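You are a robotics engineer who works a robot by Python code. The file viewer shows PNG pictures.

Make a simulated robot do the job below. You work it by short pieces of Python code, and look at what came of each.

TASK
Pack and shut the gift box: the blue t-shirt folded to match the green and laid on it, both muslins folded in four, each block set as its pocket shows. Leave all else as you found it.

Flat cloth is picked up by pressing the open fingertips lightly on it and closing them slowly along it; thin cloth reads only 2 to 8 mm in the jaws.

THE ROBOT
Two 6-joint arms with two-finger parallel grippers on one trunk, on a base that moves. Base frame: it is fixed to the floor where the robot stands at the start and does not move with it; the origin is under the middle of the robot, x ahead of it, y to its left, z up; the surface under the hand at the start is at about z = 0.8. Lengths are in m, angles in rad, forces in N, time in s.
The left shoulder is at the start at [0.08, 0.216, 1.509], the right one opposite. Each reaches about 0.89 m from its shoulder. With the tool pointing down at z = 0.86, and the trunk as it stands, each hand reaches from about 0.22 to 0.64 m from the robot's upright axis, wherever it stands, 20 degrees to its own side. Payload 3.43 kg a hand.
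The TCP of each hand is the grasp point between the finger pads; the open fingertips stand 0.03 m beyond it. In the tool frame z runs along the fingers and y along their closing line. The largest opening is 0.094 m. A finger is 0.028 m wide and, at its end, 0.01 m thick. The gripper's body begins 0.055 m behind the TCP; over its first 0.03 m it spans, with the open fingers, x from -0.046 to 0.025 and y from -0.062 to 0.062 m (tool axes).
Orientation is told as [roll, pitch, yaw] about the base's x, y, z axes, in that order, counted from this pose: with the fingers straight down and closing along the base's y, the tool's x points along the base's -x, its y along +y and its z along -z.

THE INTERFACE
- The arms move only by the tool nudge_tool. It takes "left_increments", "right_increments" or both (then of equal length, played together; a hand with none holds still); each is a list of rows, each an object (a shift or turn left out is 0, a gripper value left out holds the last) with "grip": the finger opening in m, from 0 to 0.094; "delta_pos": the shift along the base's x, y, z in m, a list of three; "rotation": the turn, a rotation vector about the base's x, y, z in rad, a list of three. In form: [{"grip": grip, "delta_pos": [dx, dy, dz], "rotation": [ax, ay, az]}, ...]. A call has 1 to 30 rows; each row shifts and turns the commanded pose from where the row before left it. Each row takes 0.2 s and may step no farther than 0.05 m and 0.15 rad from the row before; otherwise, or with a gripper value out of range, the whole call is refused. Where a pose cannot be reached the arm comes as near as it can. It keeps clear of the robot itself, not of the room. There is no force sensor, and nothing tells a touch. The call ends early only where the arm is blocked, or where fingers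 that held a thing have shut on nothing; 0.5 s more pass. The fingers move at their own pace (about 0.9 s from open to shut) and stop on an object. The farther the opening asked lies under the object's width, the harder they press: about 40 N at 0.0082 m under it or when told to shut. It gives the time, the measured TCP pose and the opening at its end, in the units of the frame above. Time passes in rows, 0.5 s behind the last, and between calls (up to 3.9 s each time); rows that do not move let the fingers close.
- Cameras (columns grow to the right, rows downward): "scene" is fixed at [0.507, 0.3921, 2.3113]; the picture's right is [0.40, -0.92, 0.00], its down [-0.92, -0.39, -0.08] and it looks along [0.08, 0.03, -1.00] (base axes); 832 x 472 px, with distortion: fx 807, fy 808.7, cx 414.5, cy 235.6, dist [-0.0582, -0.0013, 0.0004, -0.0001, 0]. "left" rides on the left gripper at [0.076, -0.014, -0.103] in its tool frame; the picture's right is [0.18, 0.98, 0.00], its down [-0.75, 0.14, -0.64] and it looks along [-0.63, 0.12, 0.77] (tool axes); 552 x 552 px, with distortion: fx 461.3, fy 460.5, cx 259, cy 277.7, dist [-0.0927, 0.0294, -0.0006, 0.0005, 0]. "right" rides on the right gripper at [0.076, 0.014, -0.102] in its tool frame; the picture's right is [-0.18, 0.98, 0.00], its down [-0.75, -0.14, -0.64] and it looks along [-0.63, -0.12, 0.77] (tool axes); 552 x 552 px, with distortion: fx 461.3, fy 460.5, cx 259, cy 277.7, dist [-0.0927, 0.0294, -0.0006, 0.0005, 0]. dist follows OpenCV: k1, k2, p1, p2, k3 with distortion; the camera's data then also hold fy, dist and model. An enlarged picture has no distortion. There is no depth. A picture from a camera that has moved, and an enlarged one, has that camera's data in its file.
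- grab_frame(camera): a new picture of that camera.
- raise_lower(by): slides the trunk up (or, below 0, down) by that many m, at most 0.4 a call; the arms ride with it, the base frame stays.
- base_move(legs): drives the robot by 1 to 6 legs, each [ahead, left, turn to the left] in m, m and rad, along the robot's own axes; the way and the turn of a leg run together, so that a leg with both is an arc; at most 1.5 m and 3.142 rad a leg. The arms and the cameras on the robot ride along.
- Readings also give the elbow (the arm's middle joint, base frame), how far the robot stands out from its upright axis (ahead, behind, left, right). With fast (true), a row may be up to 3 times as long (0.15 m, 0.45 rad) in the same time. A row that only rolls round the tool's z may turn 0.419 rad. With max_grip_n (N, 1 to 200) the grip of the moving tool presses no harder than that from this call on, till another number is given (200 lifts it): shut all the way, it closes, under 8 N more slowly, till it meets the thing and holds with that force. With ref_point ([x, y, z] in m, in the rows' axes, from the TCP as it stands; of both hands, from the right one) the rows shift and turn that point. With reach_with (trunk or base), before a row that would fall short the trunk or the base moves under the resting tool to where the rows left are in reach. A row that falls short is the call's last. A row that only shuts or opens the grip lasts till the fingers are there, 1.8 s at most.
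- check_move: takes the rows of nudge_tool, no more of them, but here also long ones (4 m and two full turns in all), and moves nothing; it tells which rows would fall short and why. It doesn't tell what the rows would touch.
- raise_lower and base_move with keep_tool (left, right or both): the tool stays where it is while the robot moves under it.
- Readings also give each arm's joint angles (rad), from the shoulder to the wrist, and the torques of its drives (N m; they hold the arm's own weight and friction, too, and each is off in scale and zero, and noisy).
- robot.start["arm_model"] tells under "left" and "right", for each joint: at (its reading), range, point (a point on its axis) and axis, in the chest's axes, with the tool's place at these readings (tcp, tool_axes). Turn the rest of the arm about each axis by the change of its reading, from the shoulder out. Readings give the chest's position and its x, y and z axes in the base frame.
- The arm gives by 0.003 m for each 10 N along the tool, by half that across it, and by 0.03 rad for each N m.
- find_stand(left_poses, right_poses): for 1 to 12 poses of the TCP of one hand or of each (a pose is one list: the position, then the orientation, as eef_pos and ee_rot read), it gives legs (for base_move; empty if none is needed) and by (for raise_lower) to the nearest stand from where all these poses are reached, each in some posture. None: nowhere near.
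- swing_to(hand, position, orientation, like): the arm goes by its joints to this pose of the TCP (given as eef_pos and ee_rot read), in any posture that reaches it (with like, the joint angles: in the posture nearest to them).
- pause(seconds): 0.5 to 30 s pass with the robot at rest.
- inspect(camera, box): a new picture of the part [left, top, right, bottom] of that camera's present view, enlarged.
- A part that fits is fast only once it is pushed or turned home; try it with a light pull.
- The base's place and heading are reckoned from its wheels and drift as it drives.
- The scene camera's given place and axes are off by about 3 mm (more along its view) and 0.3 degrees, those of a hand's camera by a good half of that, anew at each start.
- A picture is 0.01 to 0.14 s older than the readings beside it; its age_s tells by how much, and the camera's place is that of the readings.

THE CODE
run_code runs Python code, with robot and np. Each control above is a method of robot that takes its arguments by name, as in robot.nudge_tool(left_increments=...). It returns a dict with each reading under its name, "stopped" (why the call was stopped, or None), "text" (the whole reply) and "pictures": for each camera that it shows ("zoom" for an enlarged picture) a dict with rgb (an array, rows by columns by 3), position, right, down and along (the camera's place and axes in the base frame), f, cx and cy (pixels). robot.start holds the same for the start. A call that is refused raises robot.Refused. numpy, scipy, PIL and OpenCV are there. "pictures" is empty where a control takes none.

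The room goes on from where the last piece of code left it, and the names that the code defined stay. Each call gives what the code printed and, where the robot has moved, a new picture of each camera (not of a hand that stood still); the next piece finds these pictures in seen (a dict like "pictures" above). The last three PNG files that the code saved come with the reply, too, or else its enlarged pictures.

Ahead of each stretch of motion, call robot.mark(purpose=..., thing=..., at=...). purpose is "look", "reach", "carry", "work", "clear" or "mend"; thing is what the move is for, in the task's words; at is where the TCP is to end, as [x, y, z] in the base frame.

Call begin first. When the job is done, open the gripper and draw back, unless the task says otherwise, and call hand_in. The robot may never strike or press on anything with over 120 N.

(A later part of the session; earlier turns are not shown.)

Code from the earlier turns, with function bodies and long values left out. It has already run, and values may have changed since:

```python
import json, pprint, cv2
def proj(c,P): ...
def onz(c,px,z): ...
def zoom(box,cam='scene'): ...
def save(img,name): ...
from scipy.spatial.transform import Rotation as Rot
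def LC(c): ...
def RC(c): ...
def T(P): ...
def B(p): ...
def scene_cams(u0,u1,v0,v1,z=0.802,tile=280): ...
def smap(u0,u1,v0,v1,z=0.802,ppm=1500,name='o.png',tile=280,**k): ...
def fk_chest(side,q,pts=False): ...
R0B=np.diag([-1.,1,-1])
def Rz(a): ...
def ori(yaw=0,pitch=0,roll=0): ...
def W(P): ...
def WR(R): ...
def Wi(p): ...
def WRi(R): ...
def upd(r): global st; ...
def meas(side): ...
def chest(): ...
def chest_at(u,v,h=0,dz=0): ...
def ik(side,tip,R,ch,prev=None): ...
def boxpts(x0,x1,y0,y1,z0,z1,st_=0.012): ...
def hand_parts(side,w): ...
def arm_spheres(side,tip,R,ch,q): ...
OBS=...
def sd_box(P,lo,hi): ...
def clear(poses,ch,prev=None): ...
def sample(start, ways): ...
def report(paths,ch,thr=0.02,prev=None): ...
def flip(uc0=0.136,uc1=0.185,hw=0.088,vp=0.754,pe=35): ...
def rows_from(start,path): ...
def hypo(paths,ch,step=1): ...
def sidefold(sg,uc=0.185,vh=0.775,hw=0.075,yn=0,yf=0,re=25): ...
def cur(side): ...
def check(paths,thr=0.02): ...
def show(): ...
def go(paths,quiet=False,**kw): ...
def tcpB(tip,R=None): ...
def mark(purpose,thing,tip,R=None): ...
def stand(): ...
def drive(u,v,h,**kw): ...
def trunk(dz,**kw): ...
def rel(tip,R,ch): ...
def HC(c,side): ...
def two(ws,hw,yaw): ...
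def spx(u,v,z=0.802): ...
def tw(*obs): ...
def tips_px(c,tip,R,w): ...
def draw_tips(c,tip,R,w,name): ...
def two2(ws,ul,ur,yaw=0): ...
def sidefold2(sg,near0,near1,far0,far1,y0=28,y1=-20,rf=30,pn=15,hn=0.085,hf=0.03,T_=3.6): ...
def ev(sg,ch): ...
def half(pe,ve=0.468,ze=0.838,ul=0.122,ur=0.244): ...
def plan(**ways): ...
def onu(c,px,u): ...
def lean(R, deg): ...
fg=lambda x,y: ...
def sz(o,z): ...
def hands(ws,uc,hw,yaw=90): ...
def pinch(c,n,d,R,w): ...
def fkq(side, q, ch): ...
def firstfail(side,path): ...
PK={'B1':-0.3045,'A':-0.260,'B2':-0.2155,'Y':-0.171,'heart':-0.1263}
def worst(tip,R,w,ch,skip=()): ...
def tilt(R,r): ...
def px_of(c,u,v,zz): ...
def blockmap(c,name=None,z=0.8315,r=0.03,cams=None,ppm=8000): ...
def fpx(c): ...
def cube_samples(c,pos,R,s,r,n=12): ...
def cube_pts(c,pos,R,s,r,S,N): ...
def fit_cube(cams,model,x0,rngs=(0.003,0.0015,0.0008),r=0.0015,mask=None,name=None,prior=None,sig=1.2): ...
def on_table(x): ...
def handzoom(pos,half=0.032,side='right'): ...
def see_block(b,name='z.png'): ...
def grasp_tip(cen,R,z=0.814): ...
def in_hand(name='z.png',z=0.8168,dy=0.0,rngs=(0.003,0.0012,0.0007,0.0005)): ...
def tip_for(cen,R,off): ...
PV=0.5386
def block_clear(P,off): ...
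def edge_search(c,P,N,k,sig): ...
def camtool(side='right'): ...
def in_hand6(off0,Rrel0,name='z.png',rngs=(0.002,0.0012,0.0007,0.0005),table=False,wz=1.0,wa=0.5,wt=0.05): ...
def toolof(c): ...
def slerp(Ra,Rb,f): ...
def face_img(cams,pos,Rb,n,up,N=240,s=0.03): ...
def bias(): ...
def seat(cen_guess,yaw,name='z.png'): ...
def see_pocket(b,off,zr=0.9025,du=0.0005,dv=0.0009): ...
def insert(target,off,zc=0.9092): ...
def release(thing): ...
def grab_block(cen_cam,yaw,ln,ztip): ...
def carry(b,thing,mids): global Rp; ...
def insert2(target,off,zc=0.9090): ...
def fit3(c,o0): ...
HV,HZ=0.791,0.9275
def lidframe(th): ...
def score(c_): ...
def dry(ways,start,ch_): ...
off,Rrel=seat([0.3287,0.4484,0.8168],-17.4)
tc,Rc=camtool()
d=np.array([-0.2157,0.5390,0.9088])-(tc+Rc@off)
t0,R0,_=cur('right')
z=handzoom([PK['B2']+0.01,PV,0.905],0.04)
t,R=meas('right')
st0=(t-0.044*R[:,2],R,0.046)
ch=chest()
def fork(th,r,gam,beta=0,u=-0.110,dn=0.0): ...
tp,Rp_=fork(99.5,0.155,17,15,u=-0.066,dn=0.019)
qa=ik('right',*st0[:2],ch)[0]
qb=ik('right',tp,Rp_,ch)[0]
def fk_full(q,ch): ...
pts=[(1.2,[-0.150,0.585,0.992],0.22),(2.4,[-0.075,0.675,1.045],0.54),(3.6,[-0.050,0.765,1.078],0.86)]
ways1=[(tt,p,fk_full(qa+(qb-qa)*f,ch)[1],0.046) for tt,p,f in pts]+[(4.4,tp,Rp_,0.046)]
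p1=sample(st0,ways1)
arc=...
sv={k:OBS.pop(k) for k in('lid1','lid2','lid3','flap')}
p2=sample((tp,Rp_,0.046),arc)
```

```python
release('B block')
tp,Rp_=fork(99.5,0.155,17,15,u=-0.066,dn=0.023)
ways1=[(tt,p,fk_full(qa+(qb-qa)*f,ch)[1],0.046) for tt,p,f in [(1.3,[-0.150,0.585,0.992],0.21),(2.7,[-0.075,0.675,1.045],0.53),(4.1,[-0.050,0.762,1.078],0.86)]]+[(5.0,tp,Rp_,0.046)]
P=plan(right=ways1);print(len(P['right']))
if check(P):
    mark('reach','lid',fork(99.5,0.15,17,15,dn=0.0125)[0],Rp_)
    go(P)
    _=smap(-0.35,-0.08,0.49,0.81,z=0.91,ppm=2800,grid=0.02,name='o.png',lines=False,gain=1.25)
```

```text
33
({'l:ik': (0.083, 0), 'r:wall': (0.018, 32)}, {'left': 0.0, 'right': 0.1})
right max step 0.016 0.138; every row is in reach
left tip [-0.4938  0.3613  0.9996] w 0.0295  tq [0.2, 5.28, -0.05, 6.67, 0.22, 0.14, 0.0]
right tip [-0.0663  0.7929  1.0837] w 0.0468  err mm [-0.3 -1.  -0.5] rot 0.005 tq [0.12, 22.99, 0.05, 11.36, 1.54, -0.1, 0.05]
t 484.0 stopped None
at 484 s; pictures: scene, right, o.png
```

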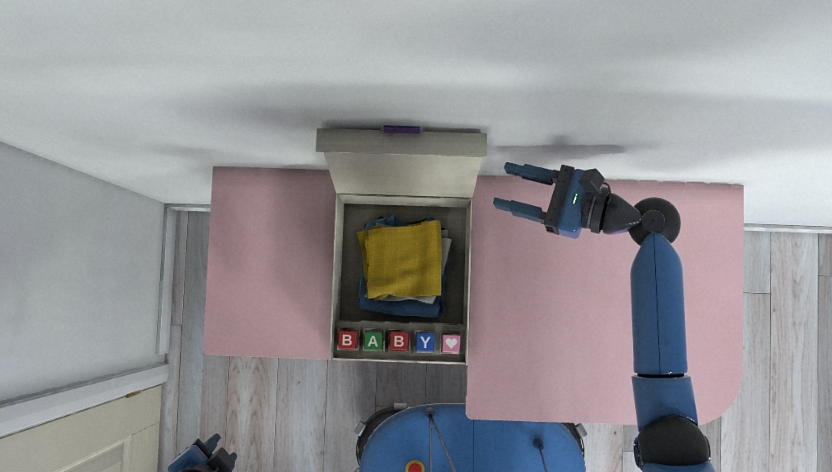

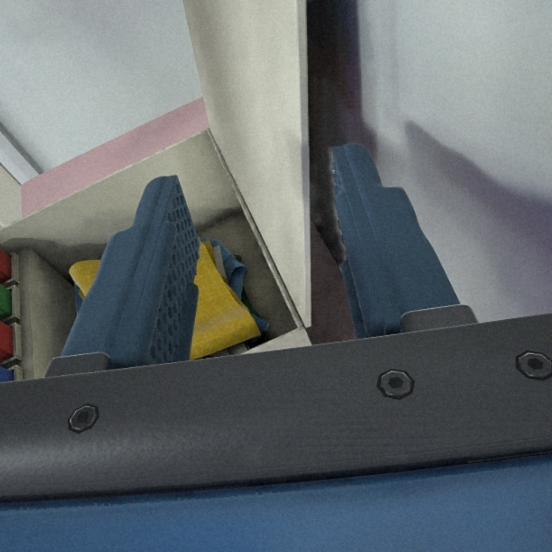

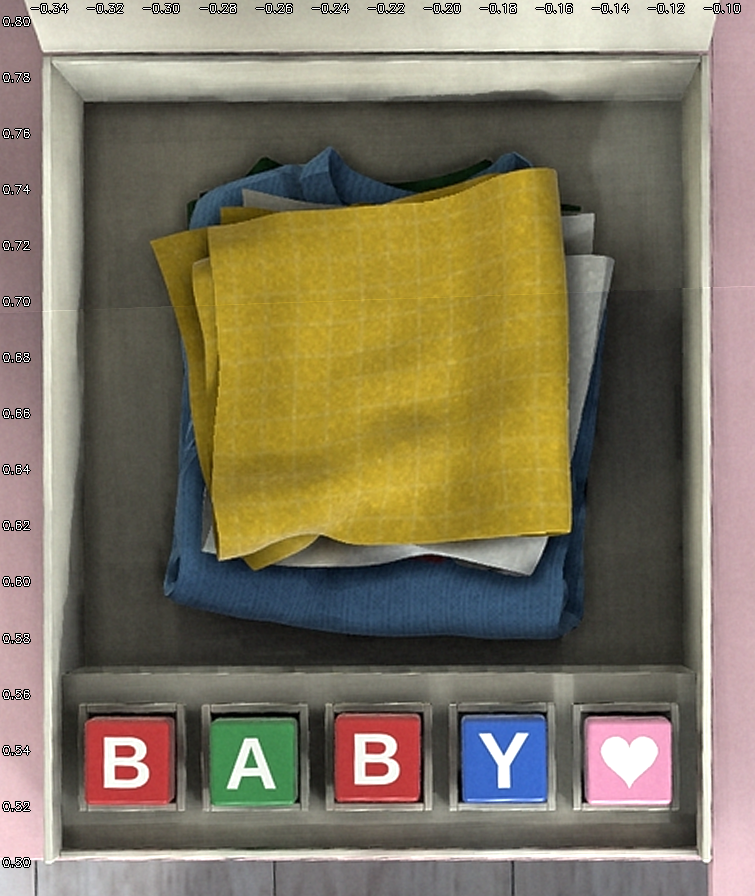

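```python
z=zoom([0,220,170,390],'right');save(np.clip(z['rgb']*1.4,0,255).astype(np.uint8),'z.png')
c=HC(robot.grab_frame(camera='right')['pictures']['right'],'right')
def onu(c,px,u):
    a=T(onz(c,px,0.5));o=T(c['position']);return o+(a-o)*(u-o[0])/(a[0]-o[0])
for u in (-0.097,):
    pts_=np.array([onu(c,p,u) for p in ((298,5),(302,160),(304,322),(305,5),(308,160),(310,325))]);print(np.round(pts_,4))
    print('lean',np.degrees(np.arctan2(pts_[0,1]-pts_[2,1],pts_[0,2]-pts_[2,2])))
im=c['rgb'].copy()
e,n=lidframe(99.5)
for r in np.arange(0,0.29,0.01):
    for uu in (-0.097,-0.333):
        p=proj(c,B(np.array([np.array([uu,HV,HZ])+r*e])))[0];cv2.circle(im,(int(round(p[0])),int(round(p[1]))),1,(255,0,0),-1)
save(cv2.resize(im,None,fx=1.6,fy=1.6,interpolation=cv2.INTER_CUBIC),'r.png')
_=smap(-0.16,0.16,0.72,0.88,z=1.08,ppm=3200,grid=0.02,name='o.png')
print(bias())
```

```text
[[-0.097   0.827   1.1218]
 [-0.097   0.8159  1.0616]
 [-0.097   0.7917  0.9346]
 [-0.097   0.8292  1.1209]
 [-0.097   0.8184  1.0602]
 [-0.097   0.7945  0.9275]]
lean 10.693445003572565
[0.     0.0004 0.0003]
at 484 s; pictures: z.png, r.png, o.png
```

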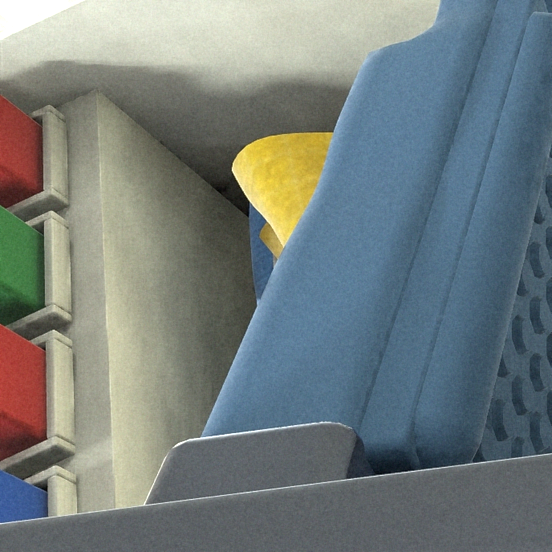

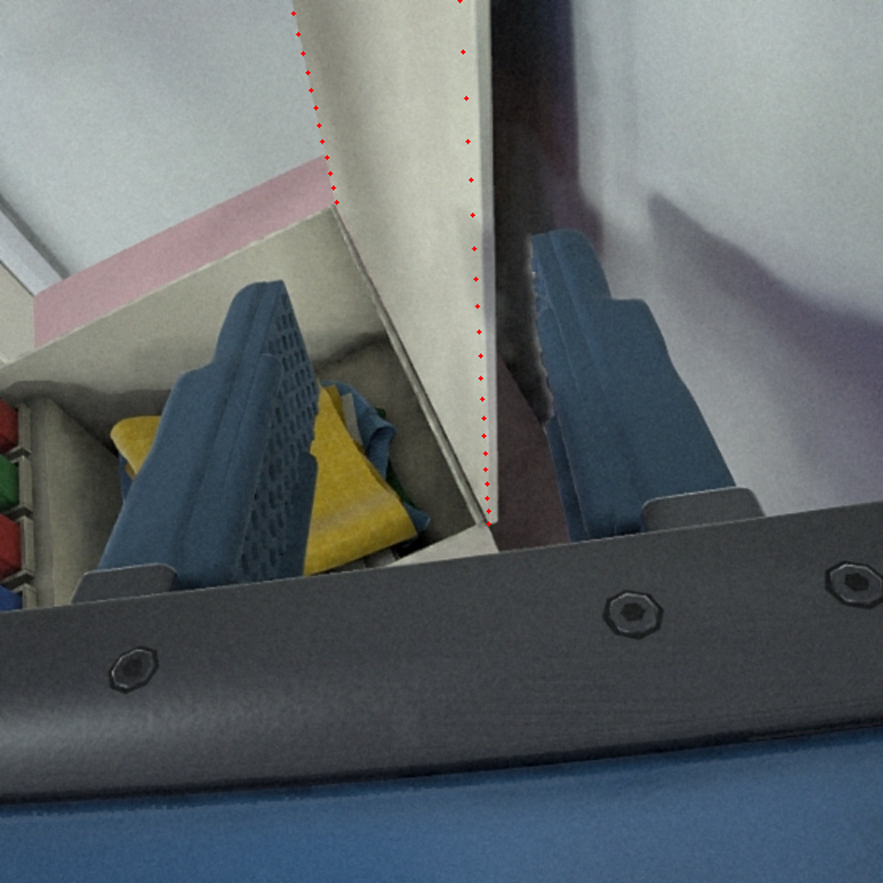

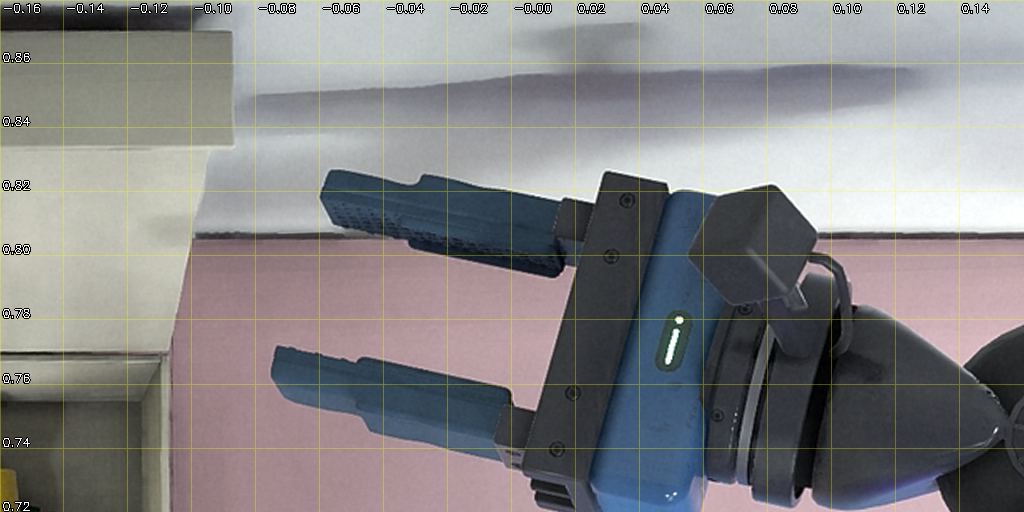

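```python
HV=0.7925
for k in('lid1','lid2','lid3','flap'): OBS.pop(k,None)
ways=[(0.7,*fork(100.4,0.151,17,15,u=-0.086,dn=0.0130),0.045),(1.5,*fork(100.4,0.150,17,15,u=-0.118,dn=0.0125),0.045),(1.7,)]
P=plan(right=ways)
if check(P):
    go(P)
```

```text
({'l:ik': (0.082, 0), 'r:wall': (0.005, 7)}, {'left': 0.0, 'right': 0.05})
right max step 0.011 0.006; every row is in reach
left tip [-0.4937  0.3612  0.9996] w 0.0295  tq [0.19, 5.38, -0.04, 6.63, 0.22, 0.15, -0.02]
right tip [-0.1188  0.8068  1.0775] w 0.0468  err mm [-0.8 -0.5  0.2] rot 0.006 tq [-0.4, 24.55, 0.57, 11.58, 1.49, -0.1, 0.07]
t 485.8 stopped None
at 486 s; pictures: scene, right
```

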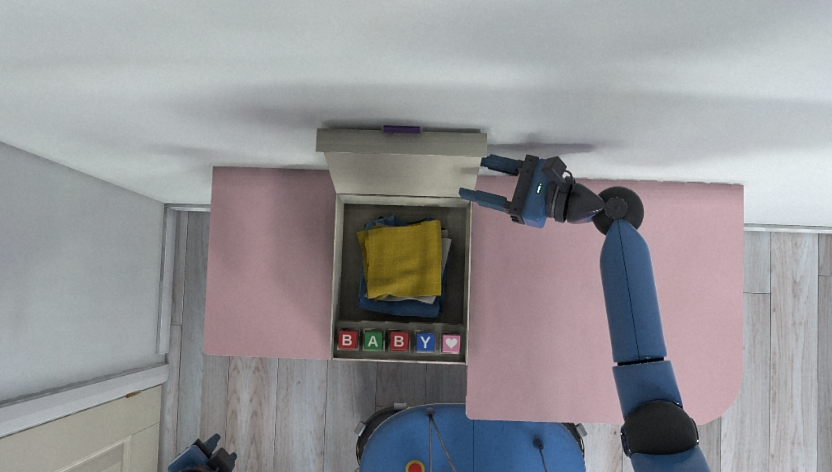

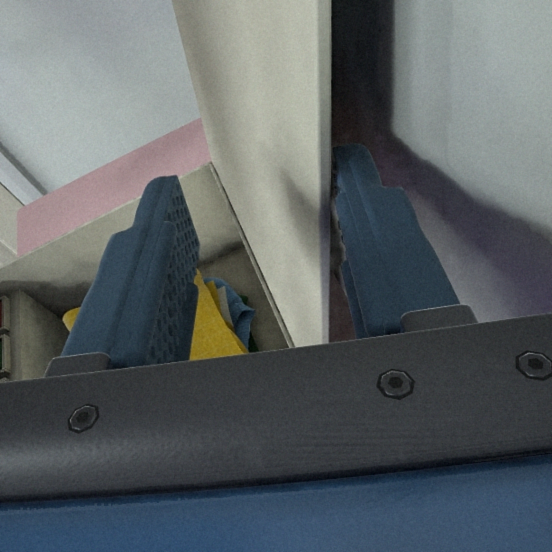

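```python
ways=[(1.0,*fork(94,0.154,14,15,u=-0.118,dn=0.007),0.028),(1.8,*fork(86,0.162,9,14,u=-0.117,dn=0.001),0.017),(2.6,*fork(74,0.177,4,13,u=-0.117),0.015)]
P=plan(right=ways)
if check(P):
    mark('work','lid',*fork(4.5,0.235,-10,u=-0.115))
    go(P)
```

```text
({'l:ik': (0.082, 0), 'r:wall': (0.008, 0)}, {'left': 0.0, 'right': 0.05})
right max step 0.011 0.062; every row is in reach
left tip [-0.4938  0.3613  0.9996] w 0.0295  tq [0.22, 5.12, -0.03, 6.64, 0.21, 0.15, -0.02]
right tip [-0.1173  0.7428  1.0974] w 0.0169  err mm [-0.3 -0.9 -0.2] rot 0.001 tq [-0.01, 22.59, -0.06, 10.79, 1.7, -0.14, 0.14]
t 489.0 stopped None
at 489 s; pictures: scene, right
```

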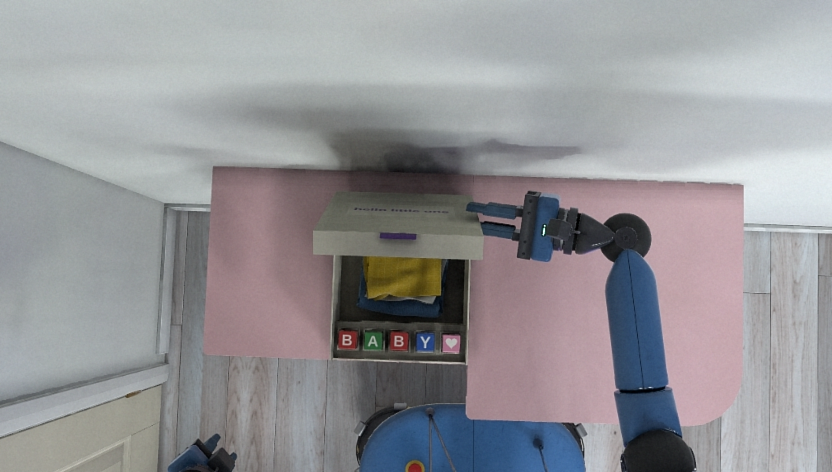

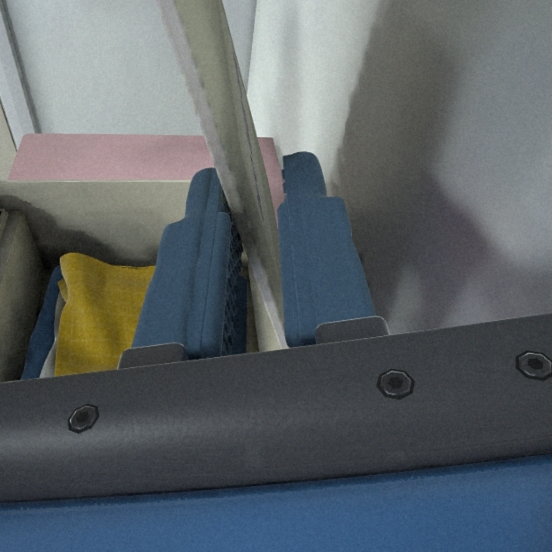

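```python
ways=[(0.8,*fork(65,0.212,1,11,u=-0.117),0.015),(1.5,*fork(54,0.232,-2,8,u=-0.117),0.015),(2.2,*fork(41,0.235,-4,6,u=-0.117),0.015),(2.9,*fork(28,0.235,-7,3,u=-0.116),0.015),(3.6,*fork(16,0.235,-9,1,u=-0.115),0.015),(4.4,*fork(7.5,0.235,-10,0,u=-0.113),0.015)]
P=plan(right=ways)
if check(P):
    go(P)
```

```text
({'l:ik': (0.082, 0), 'r:boxR': (0.01, 21), 'r:set': (0.017, 21)}, {'left': 0.0, 'right': 0.1})
right max step 0.016 0.068; every row is in reach
left tip [-0.4938  0.3614  0.9995] w 0.0295  tq [0.18, 5.25, -0.03, 6.62, 0.21, 0.11, 0.0]
right tip [-0.1136  0.5586  0.9573] w 0.0169  err mm [-0.6 -0.9 -0.9] rot 0.005 tq [-0.53, 12.39, -0.52, 10.68, 1.68, -0.51, 0.1]
t 493.7 stopped None
at 494 s; pictures: scene, right
```

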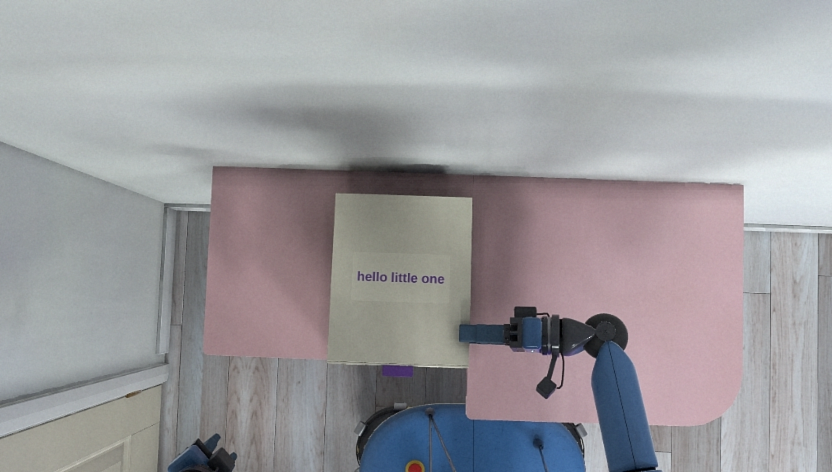

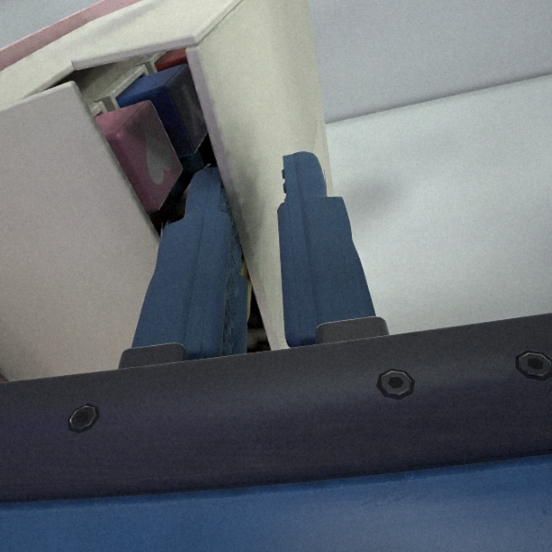

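```python
z=zoom([20,10,260,250],'right');save(np.clip(z['rgb']*1.3,0,255).astype(np.uint8),'z.png')
c=HC(z,'right');c0=HC(seen['right'],'right')
for nm,p in (('wall front top corner',(77,83)),('flap bottom',(73,64)),('lid corner',(193,42)),('rim near finger',(158,238))): print(nm,np.round(onu(c0,p,-0.097),4))
```

```text
wall front top corner [-0.097   0.5053  0.9278]
flap bottom [-0.097   0.5007  0.9295]
lid corner [-0.097   0.5051  0.9623]
rim near finger [-0.097   0.5569  0.9269]
at 494 s; pictures: z.png
```

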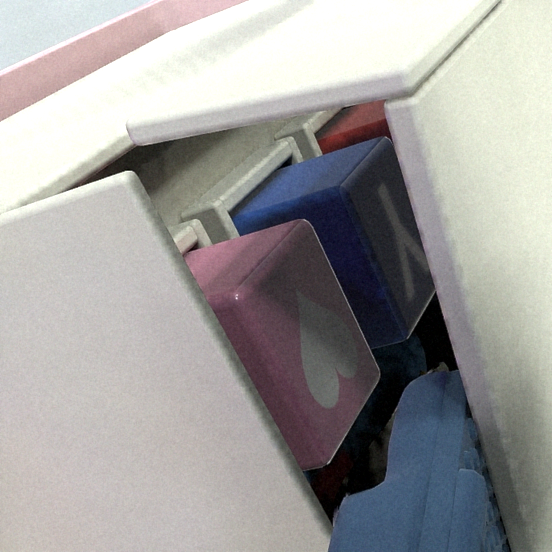

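```python
t0,R0,_=cur('right')
Rf=fork(4,0.235,-12,0)[1]
ways=[(0.8,t0+[0.003,-0.001,-0.0088],Rf,0.015),(1.0,),(2.2,t0+[0.020,-0.001,-0.0100],Rf,0.015),(3.0,t0+[0.060,-0.002,-0.004],Rf,0.03)]
P=plan(right=ways)
if check(P):
    go(P)
```

```text
({'l:ik': (0.083, 0), 'r:boxR': (0.004, 8), 'r:set': (0.008, 3)}, {'left': 0.0, 'right': 0.03})
right max step 0.012 0.024; every row is in reach
left tip [-0.4937  0.3613  0.9996] w 0.0295  tq [0.18, 5.22, -0.04, 6.69, 0.21, 0.15, 0.0]
right tip [-0.053   0.5569  0.9537] w 0.0299  err mm [ 0.  -0.6 -0.5] rot 0.008 tq [-0.58, 11.92, -0.14, 10.27, 1.55, -0.51, 0.09]
t 497.6 stopped None
at 498 s; pictures: scene, right
```

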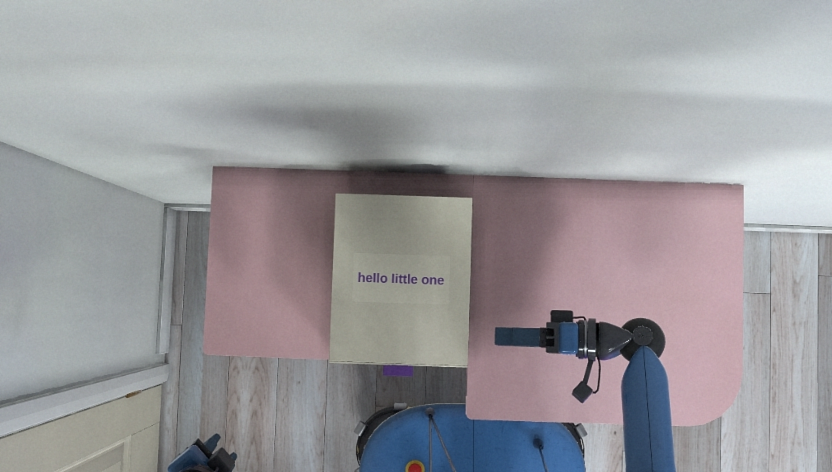

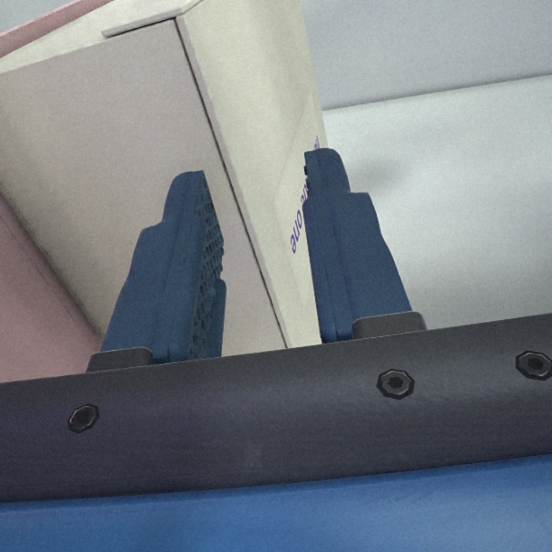

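```python
z=zoom([90,0,250,160],'right');save(np.clip(z['rgb']*1.2,0,255).astype(np.uint8),'z.png')
z2=zoom([190,180,370,360],'right');save(np.clip(z2['rgb']*1.2,0,255).astype(np.uint8),'z2.png')
_=smap(-0.36,-0.07,0.46,0.82,z=0.93,ppm=2200,grid=0.05,name='o.png',lines=False)
```

```text
at 498 s; pictures: z.png, z2.png, o.png
```

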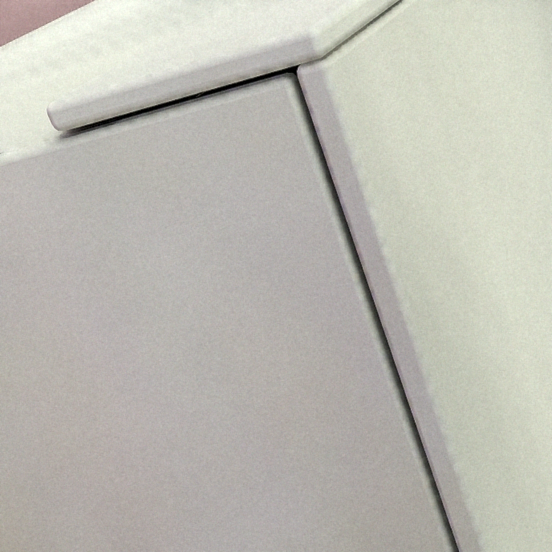

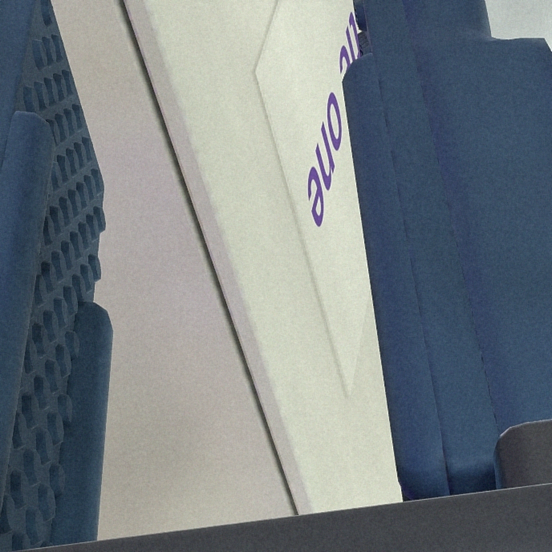

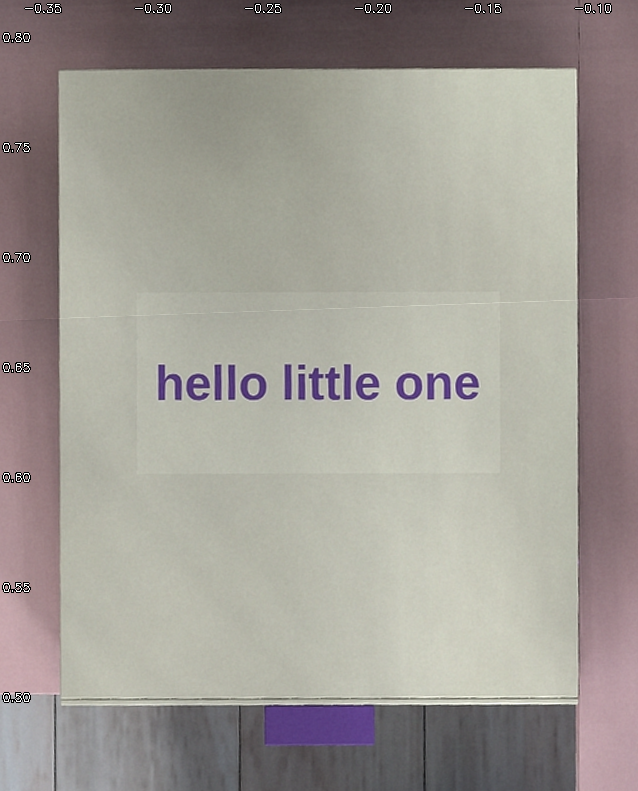

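```python
t0,R0,_=cur('right');tl,Rl,_=cur('left')
Re=Rot.from_rotvec([0,np.radians(-15),0]).as_matrix()@R0
P=plan(right=[(1.8,t0+[0.11,-0.02,0.06],Re,0.08)],left=[(1.8,tl,Rl,0.08)])
print(np.round(Re[:,2],2))
if check(P):
    mark('clear','lid',P['right'][-1][0],Re)
    go(P)
```

```text
[-0.89 -0.01 -0.45]
({'l:ik': (0.082, 0)}, {'left': 0.0, 'right': 0.07})
right max step 0.018 0.037; left max step 0.0 0.0; every row is in reach
left tip [-0.4931  0.3613  0.9998] w 0.0799  err mm [ 0.6 -0.   0.2] rot 0.000 tq [-0.09, 5.59, -0.05, 6.81, 0.17, 0.07, 0.02]
right tip [0.0567 0.5374 1.0133] w 0.0799  err mm [-0.3 -0.1 -0.9] rot 0.003 tq [0.2, 10.77, -0.77, 11.43, 1.47, -0.17, 0.16]
t 500.3 stopped None
at 500 s; pictures: scene, right, left
```

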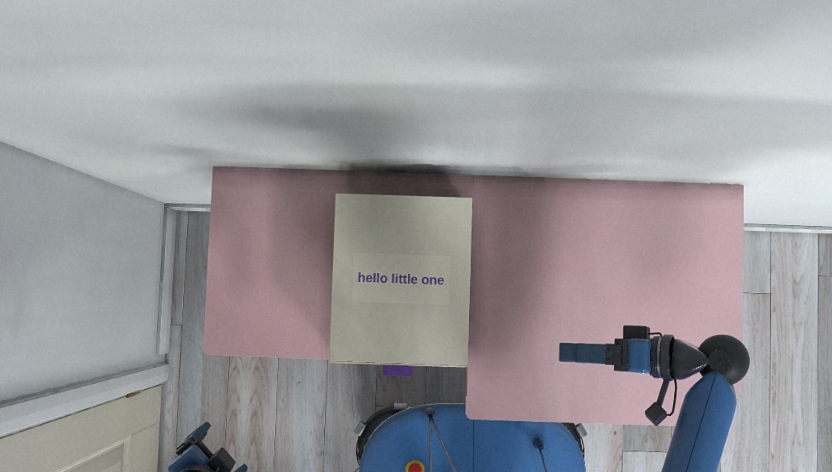

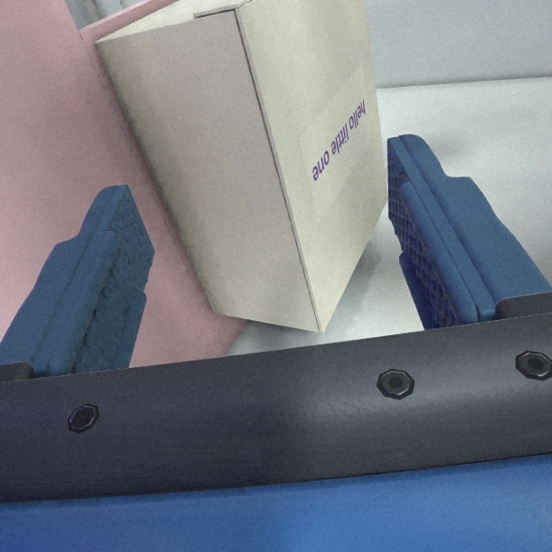

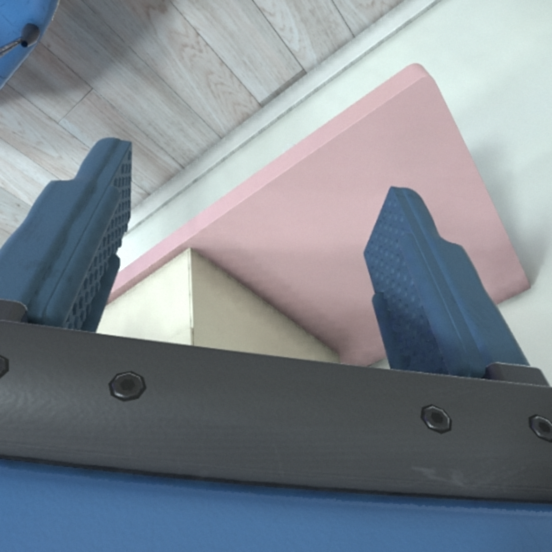

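Request:
hand_in()

```text
Handed in.
```

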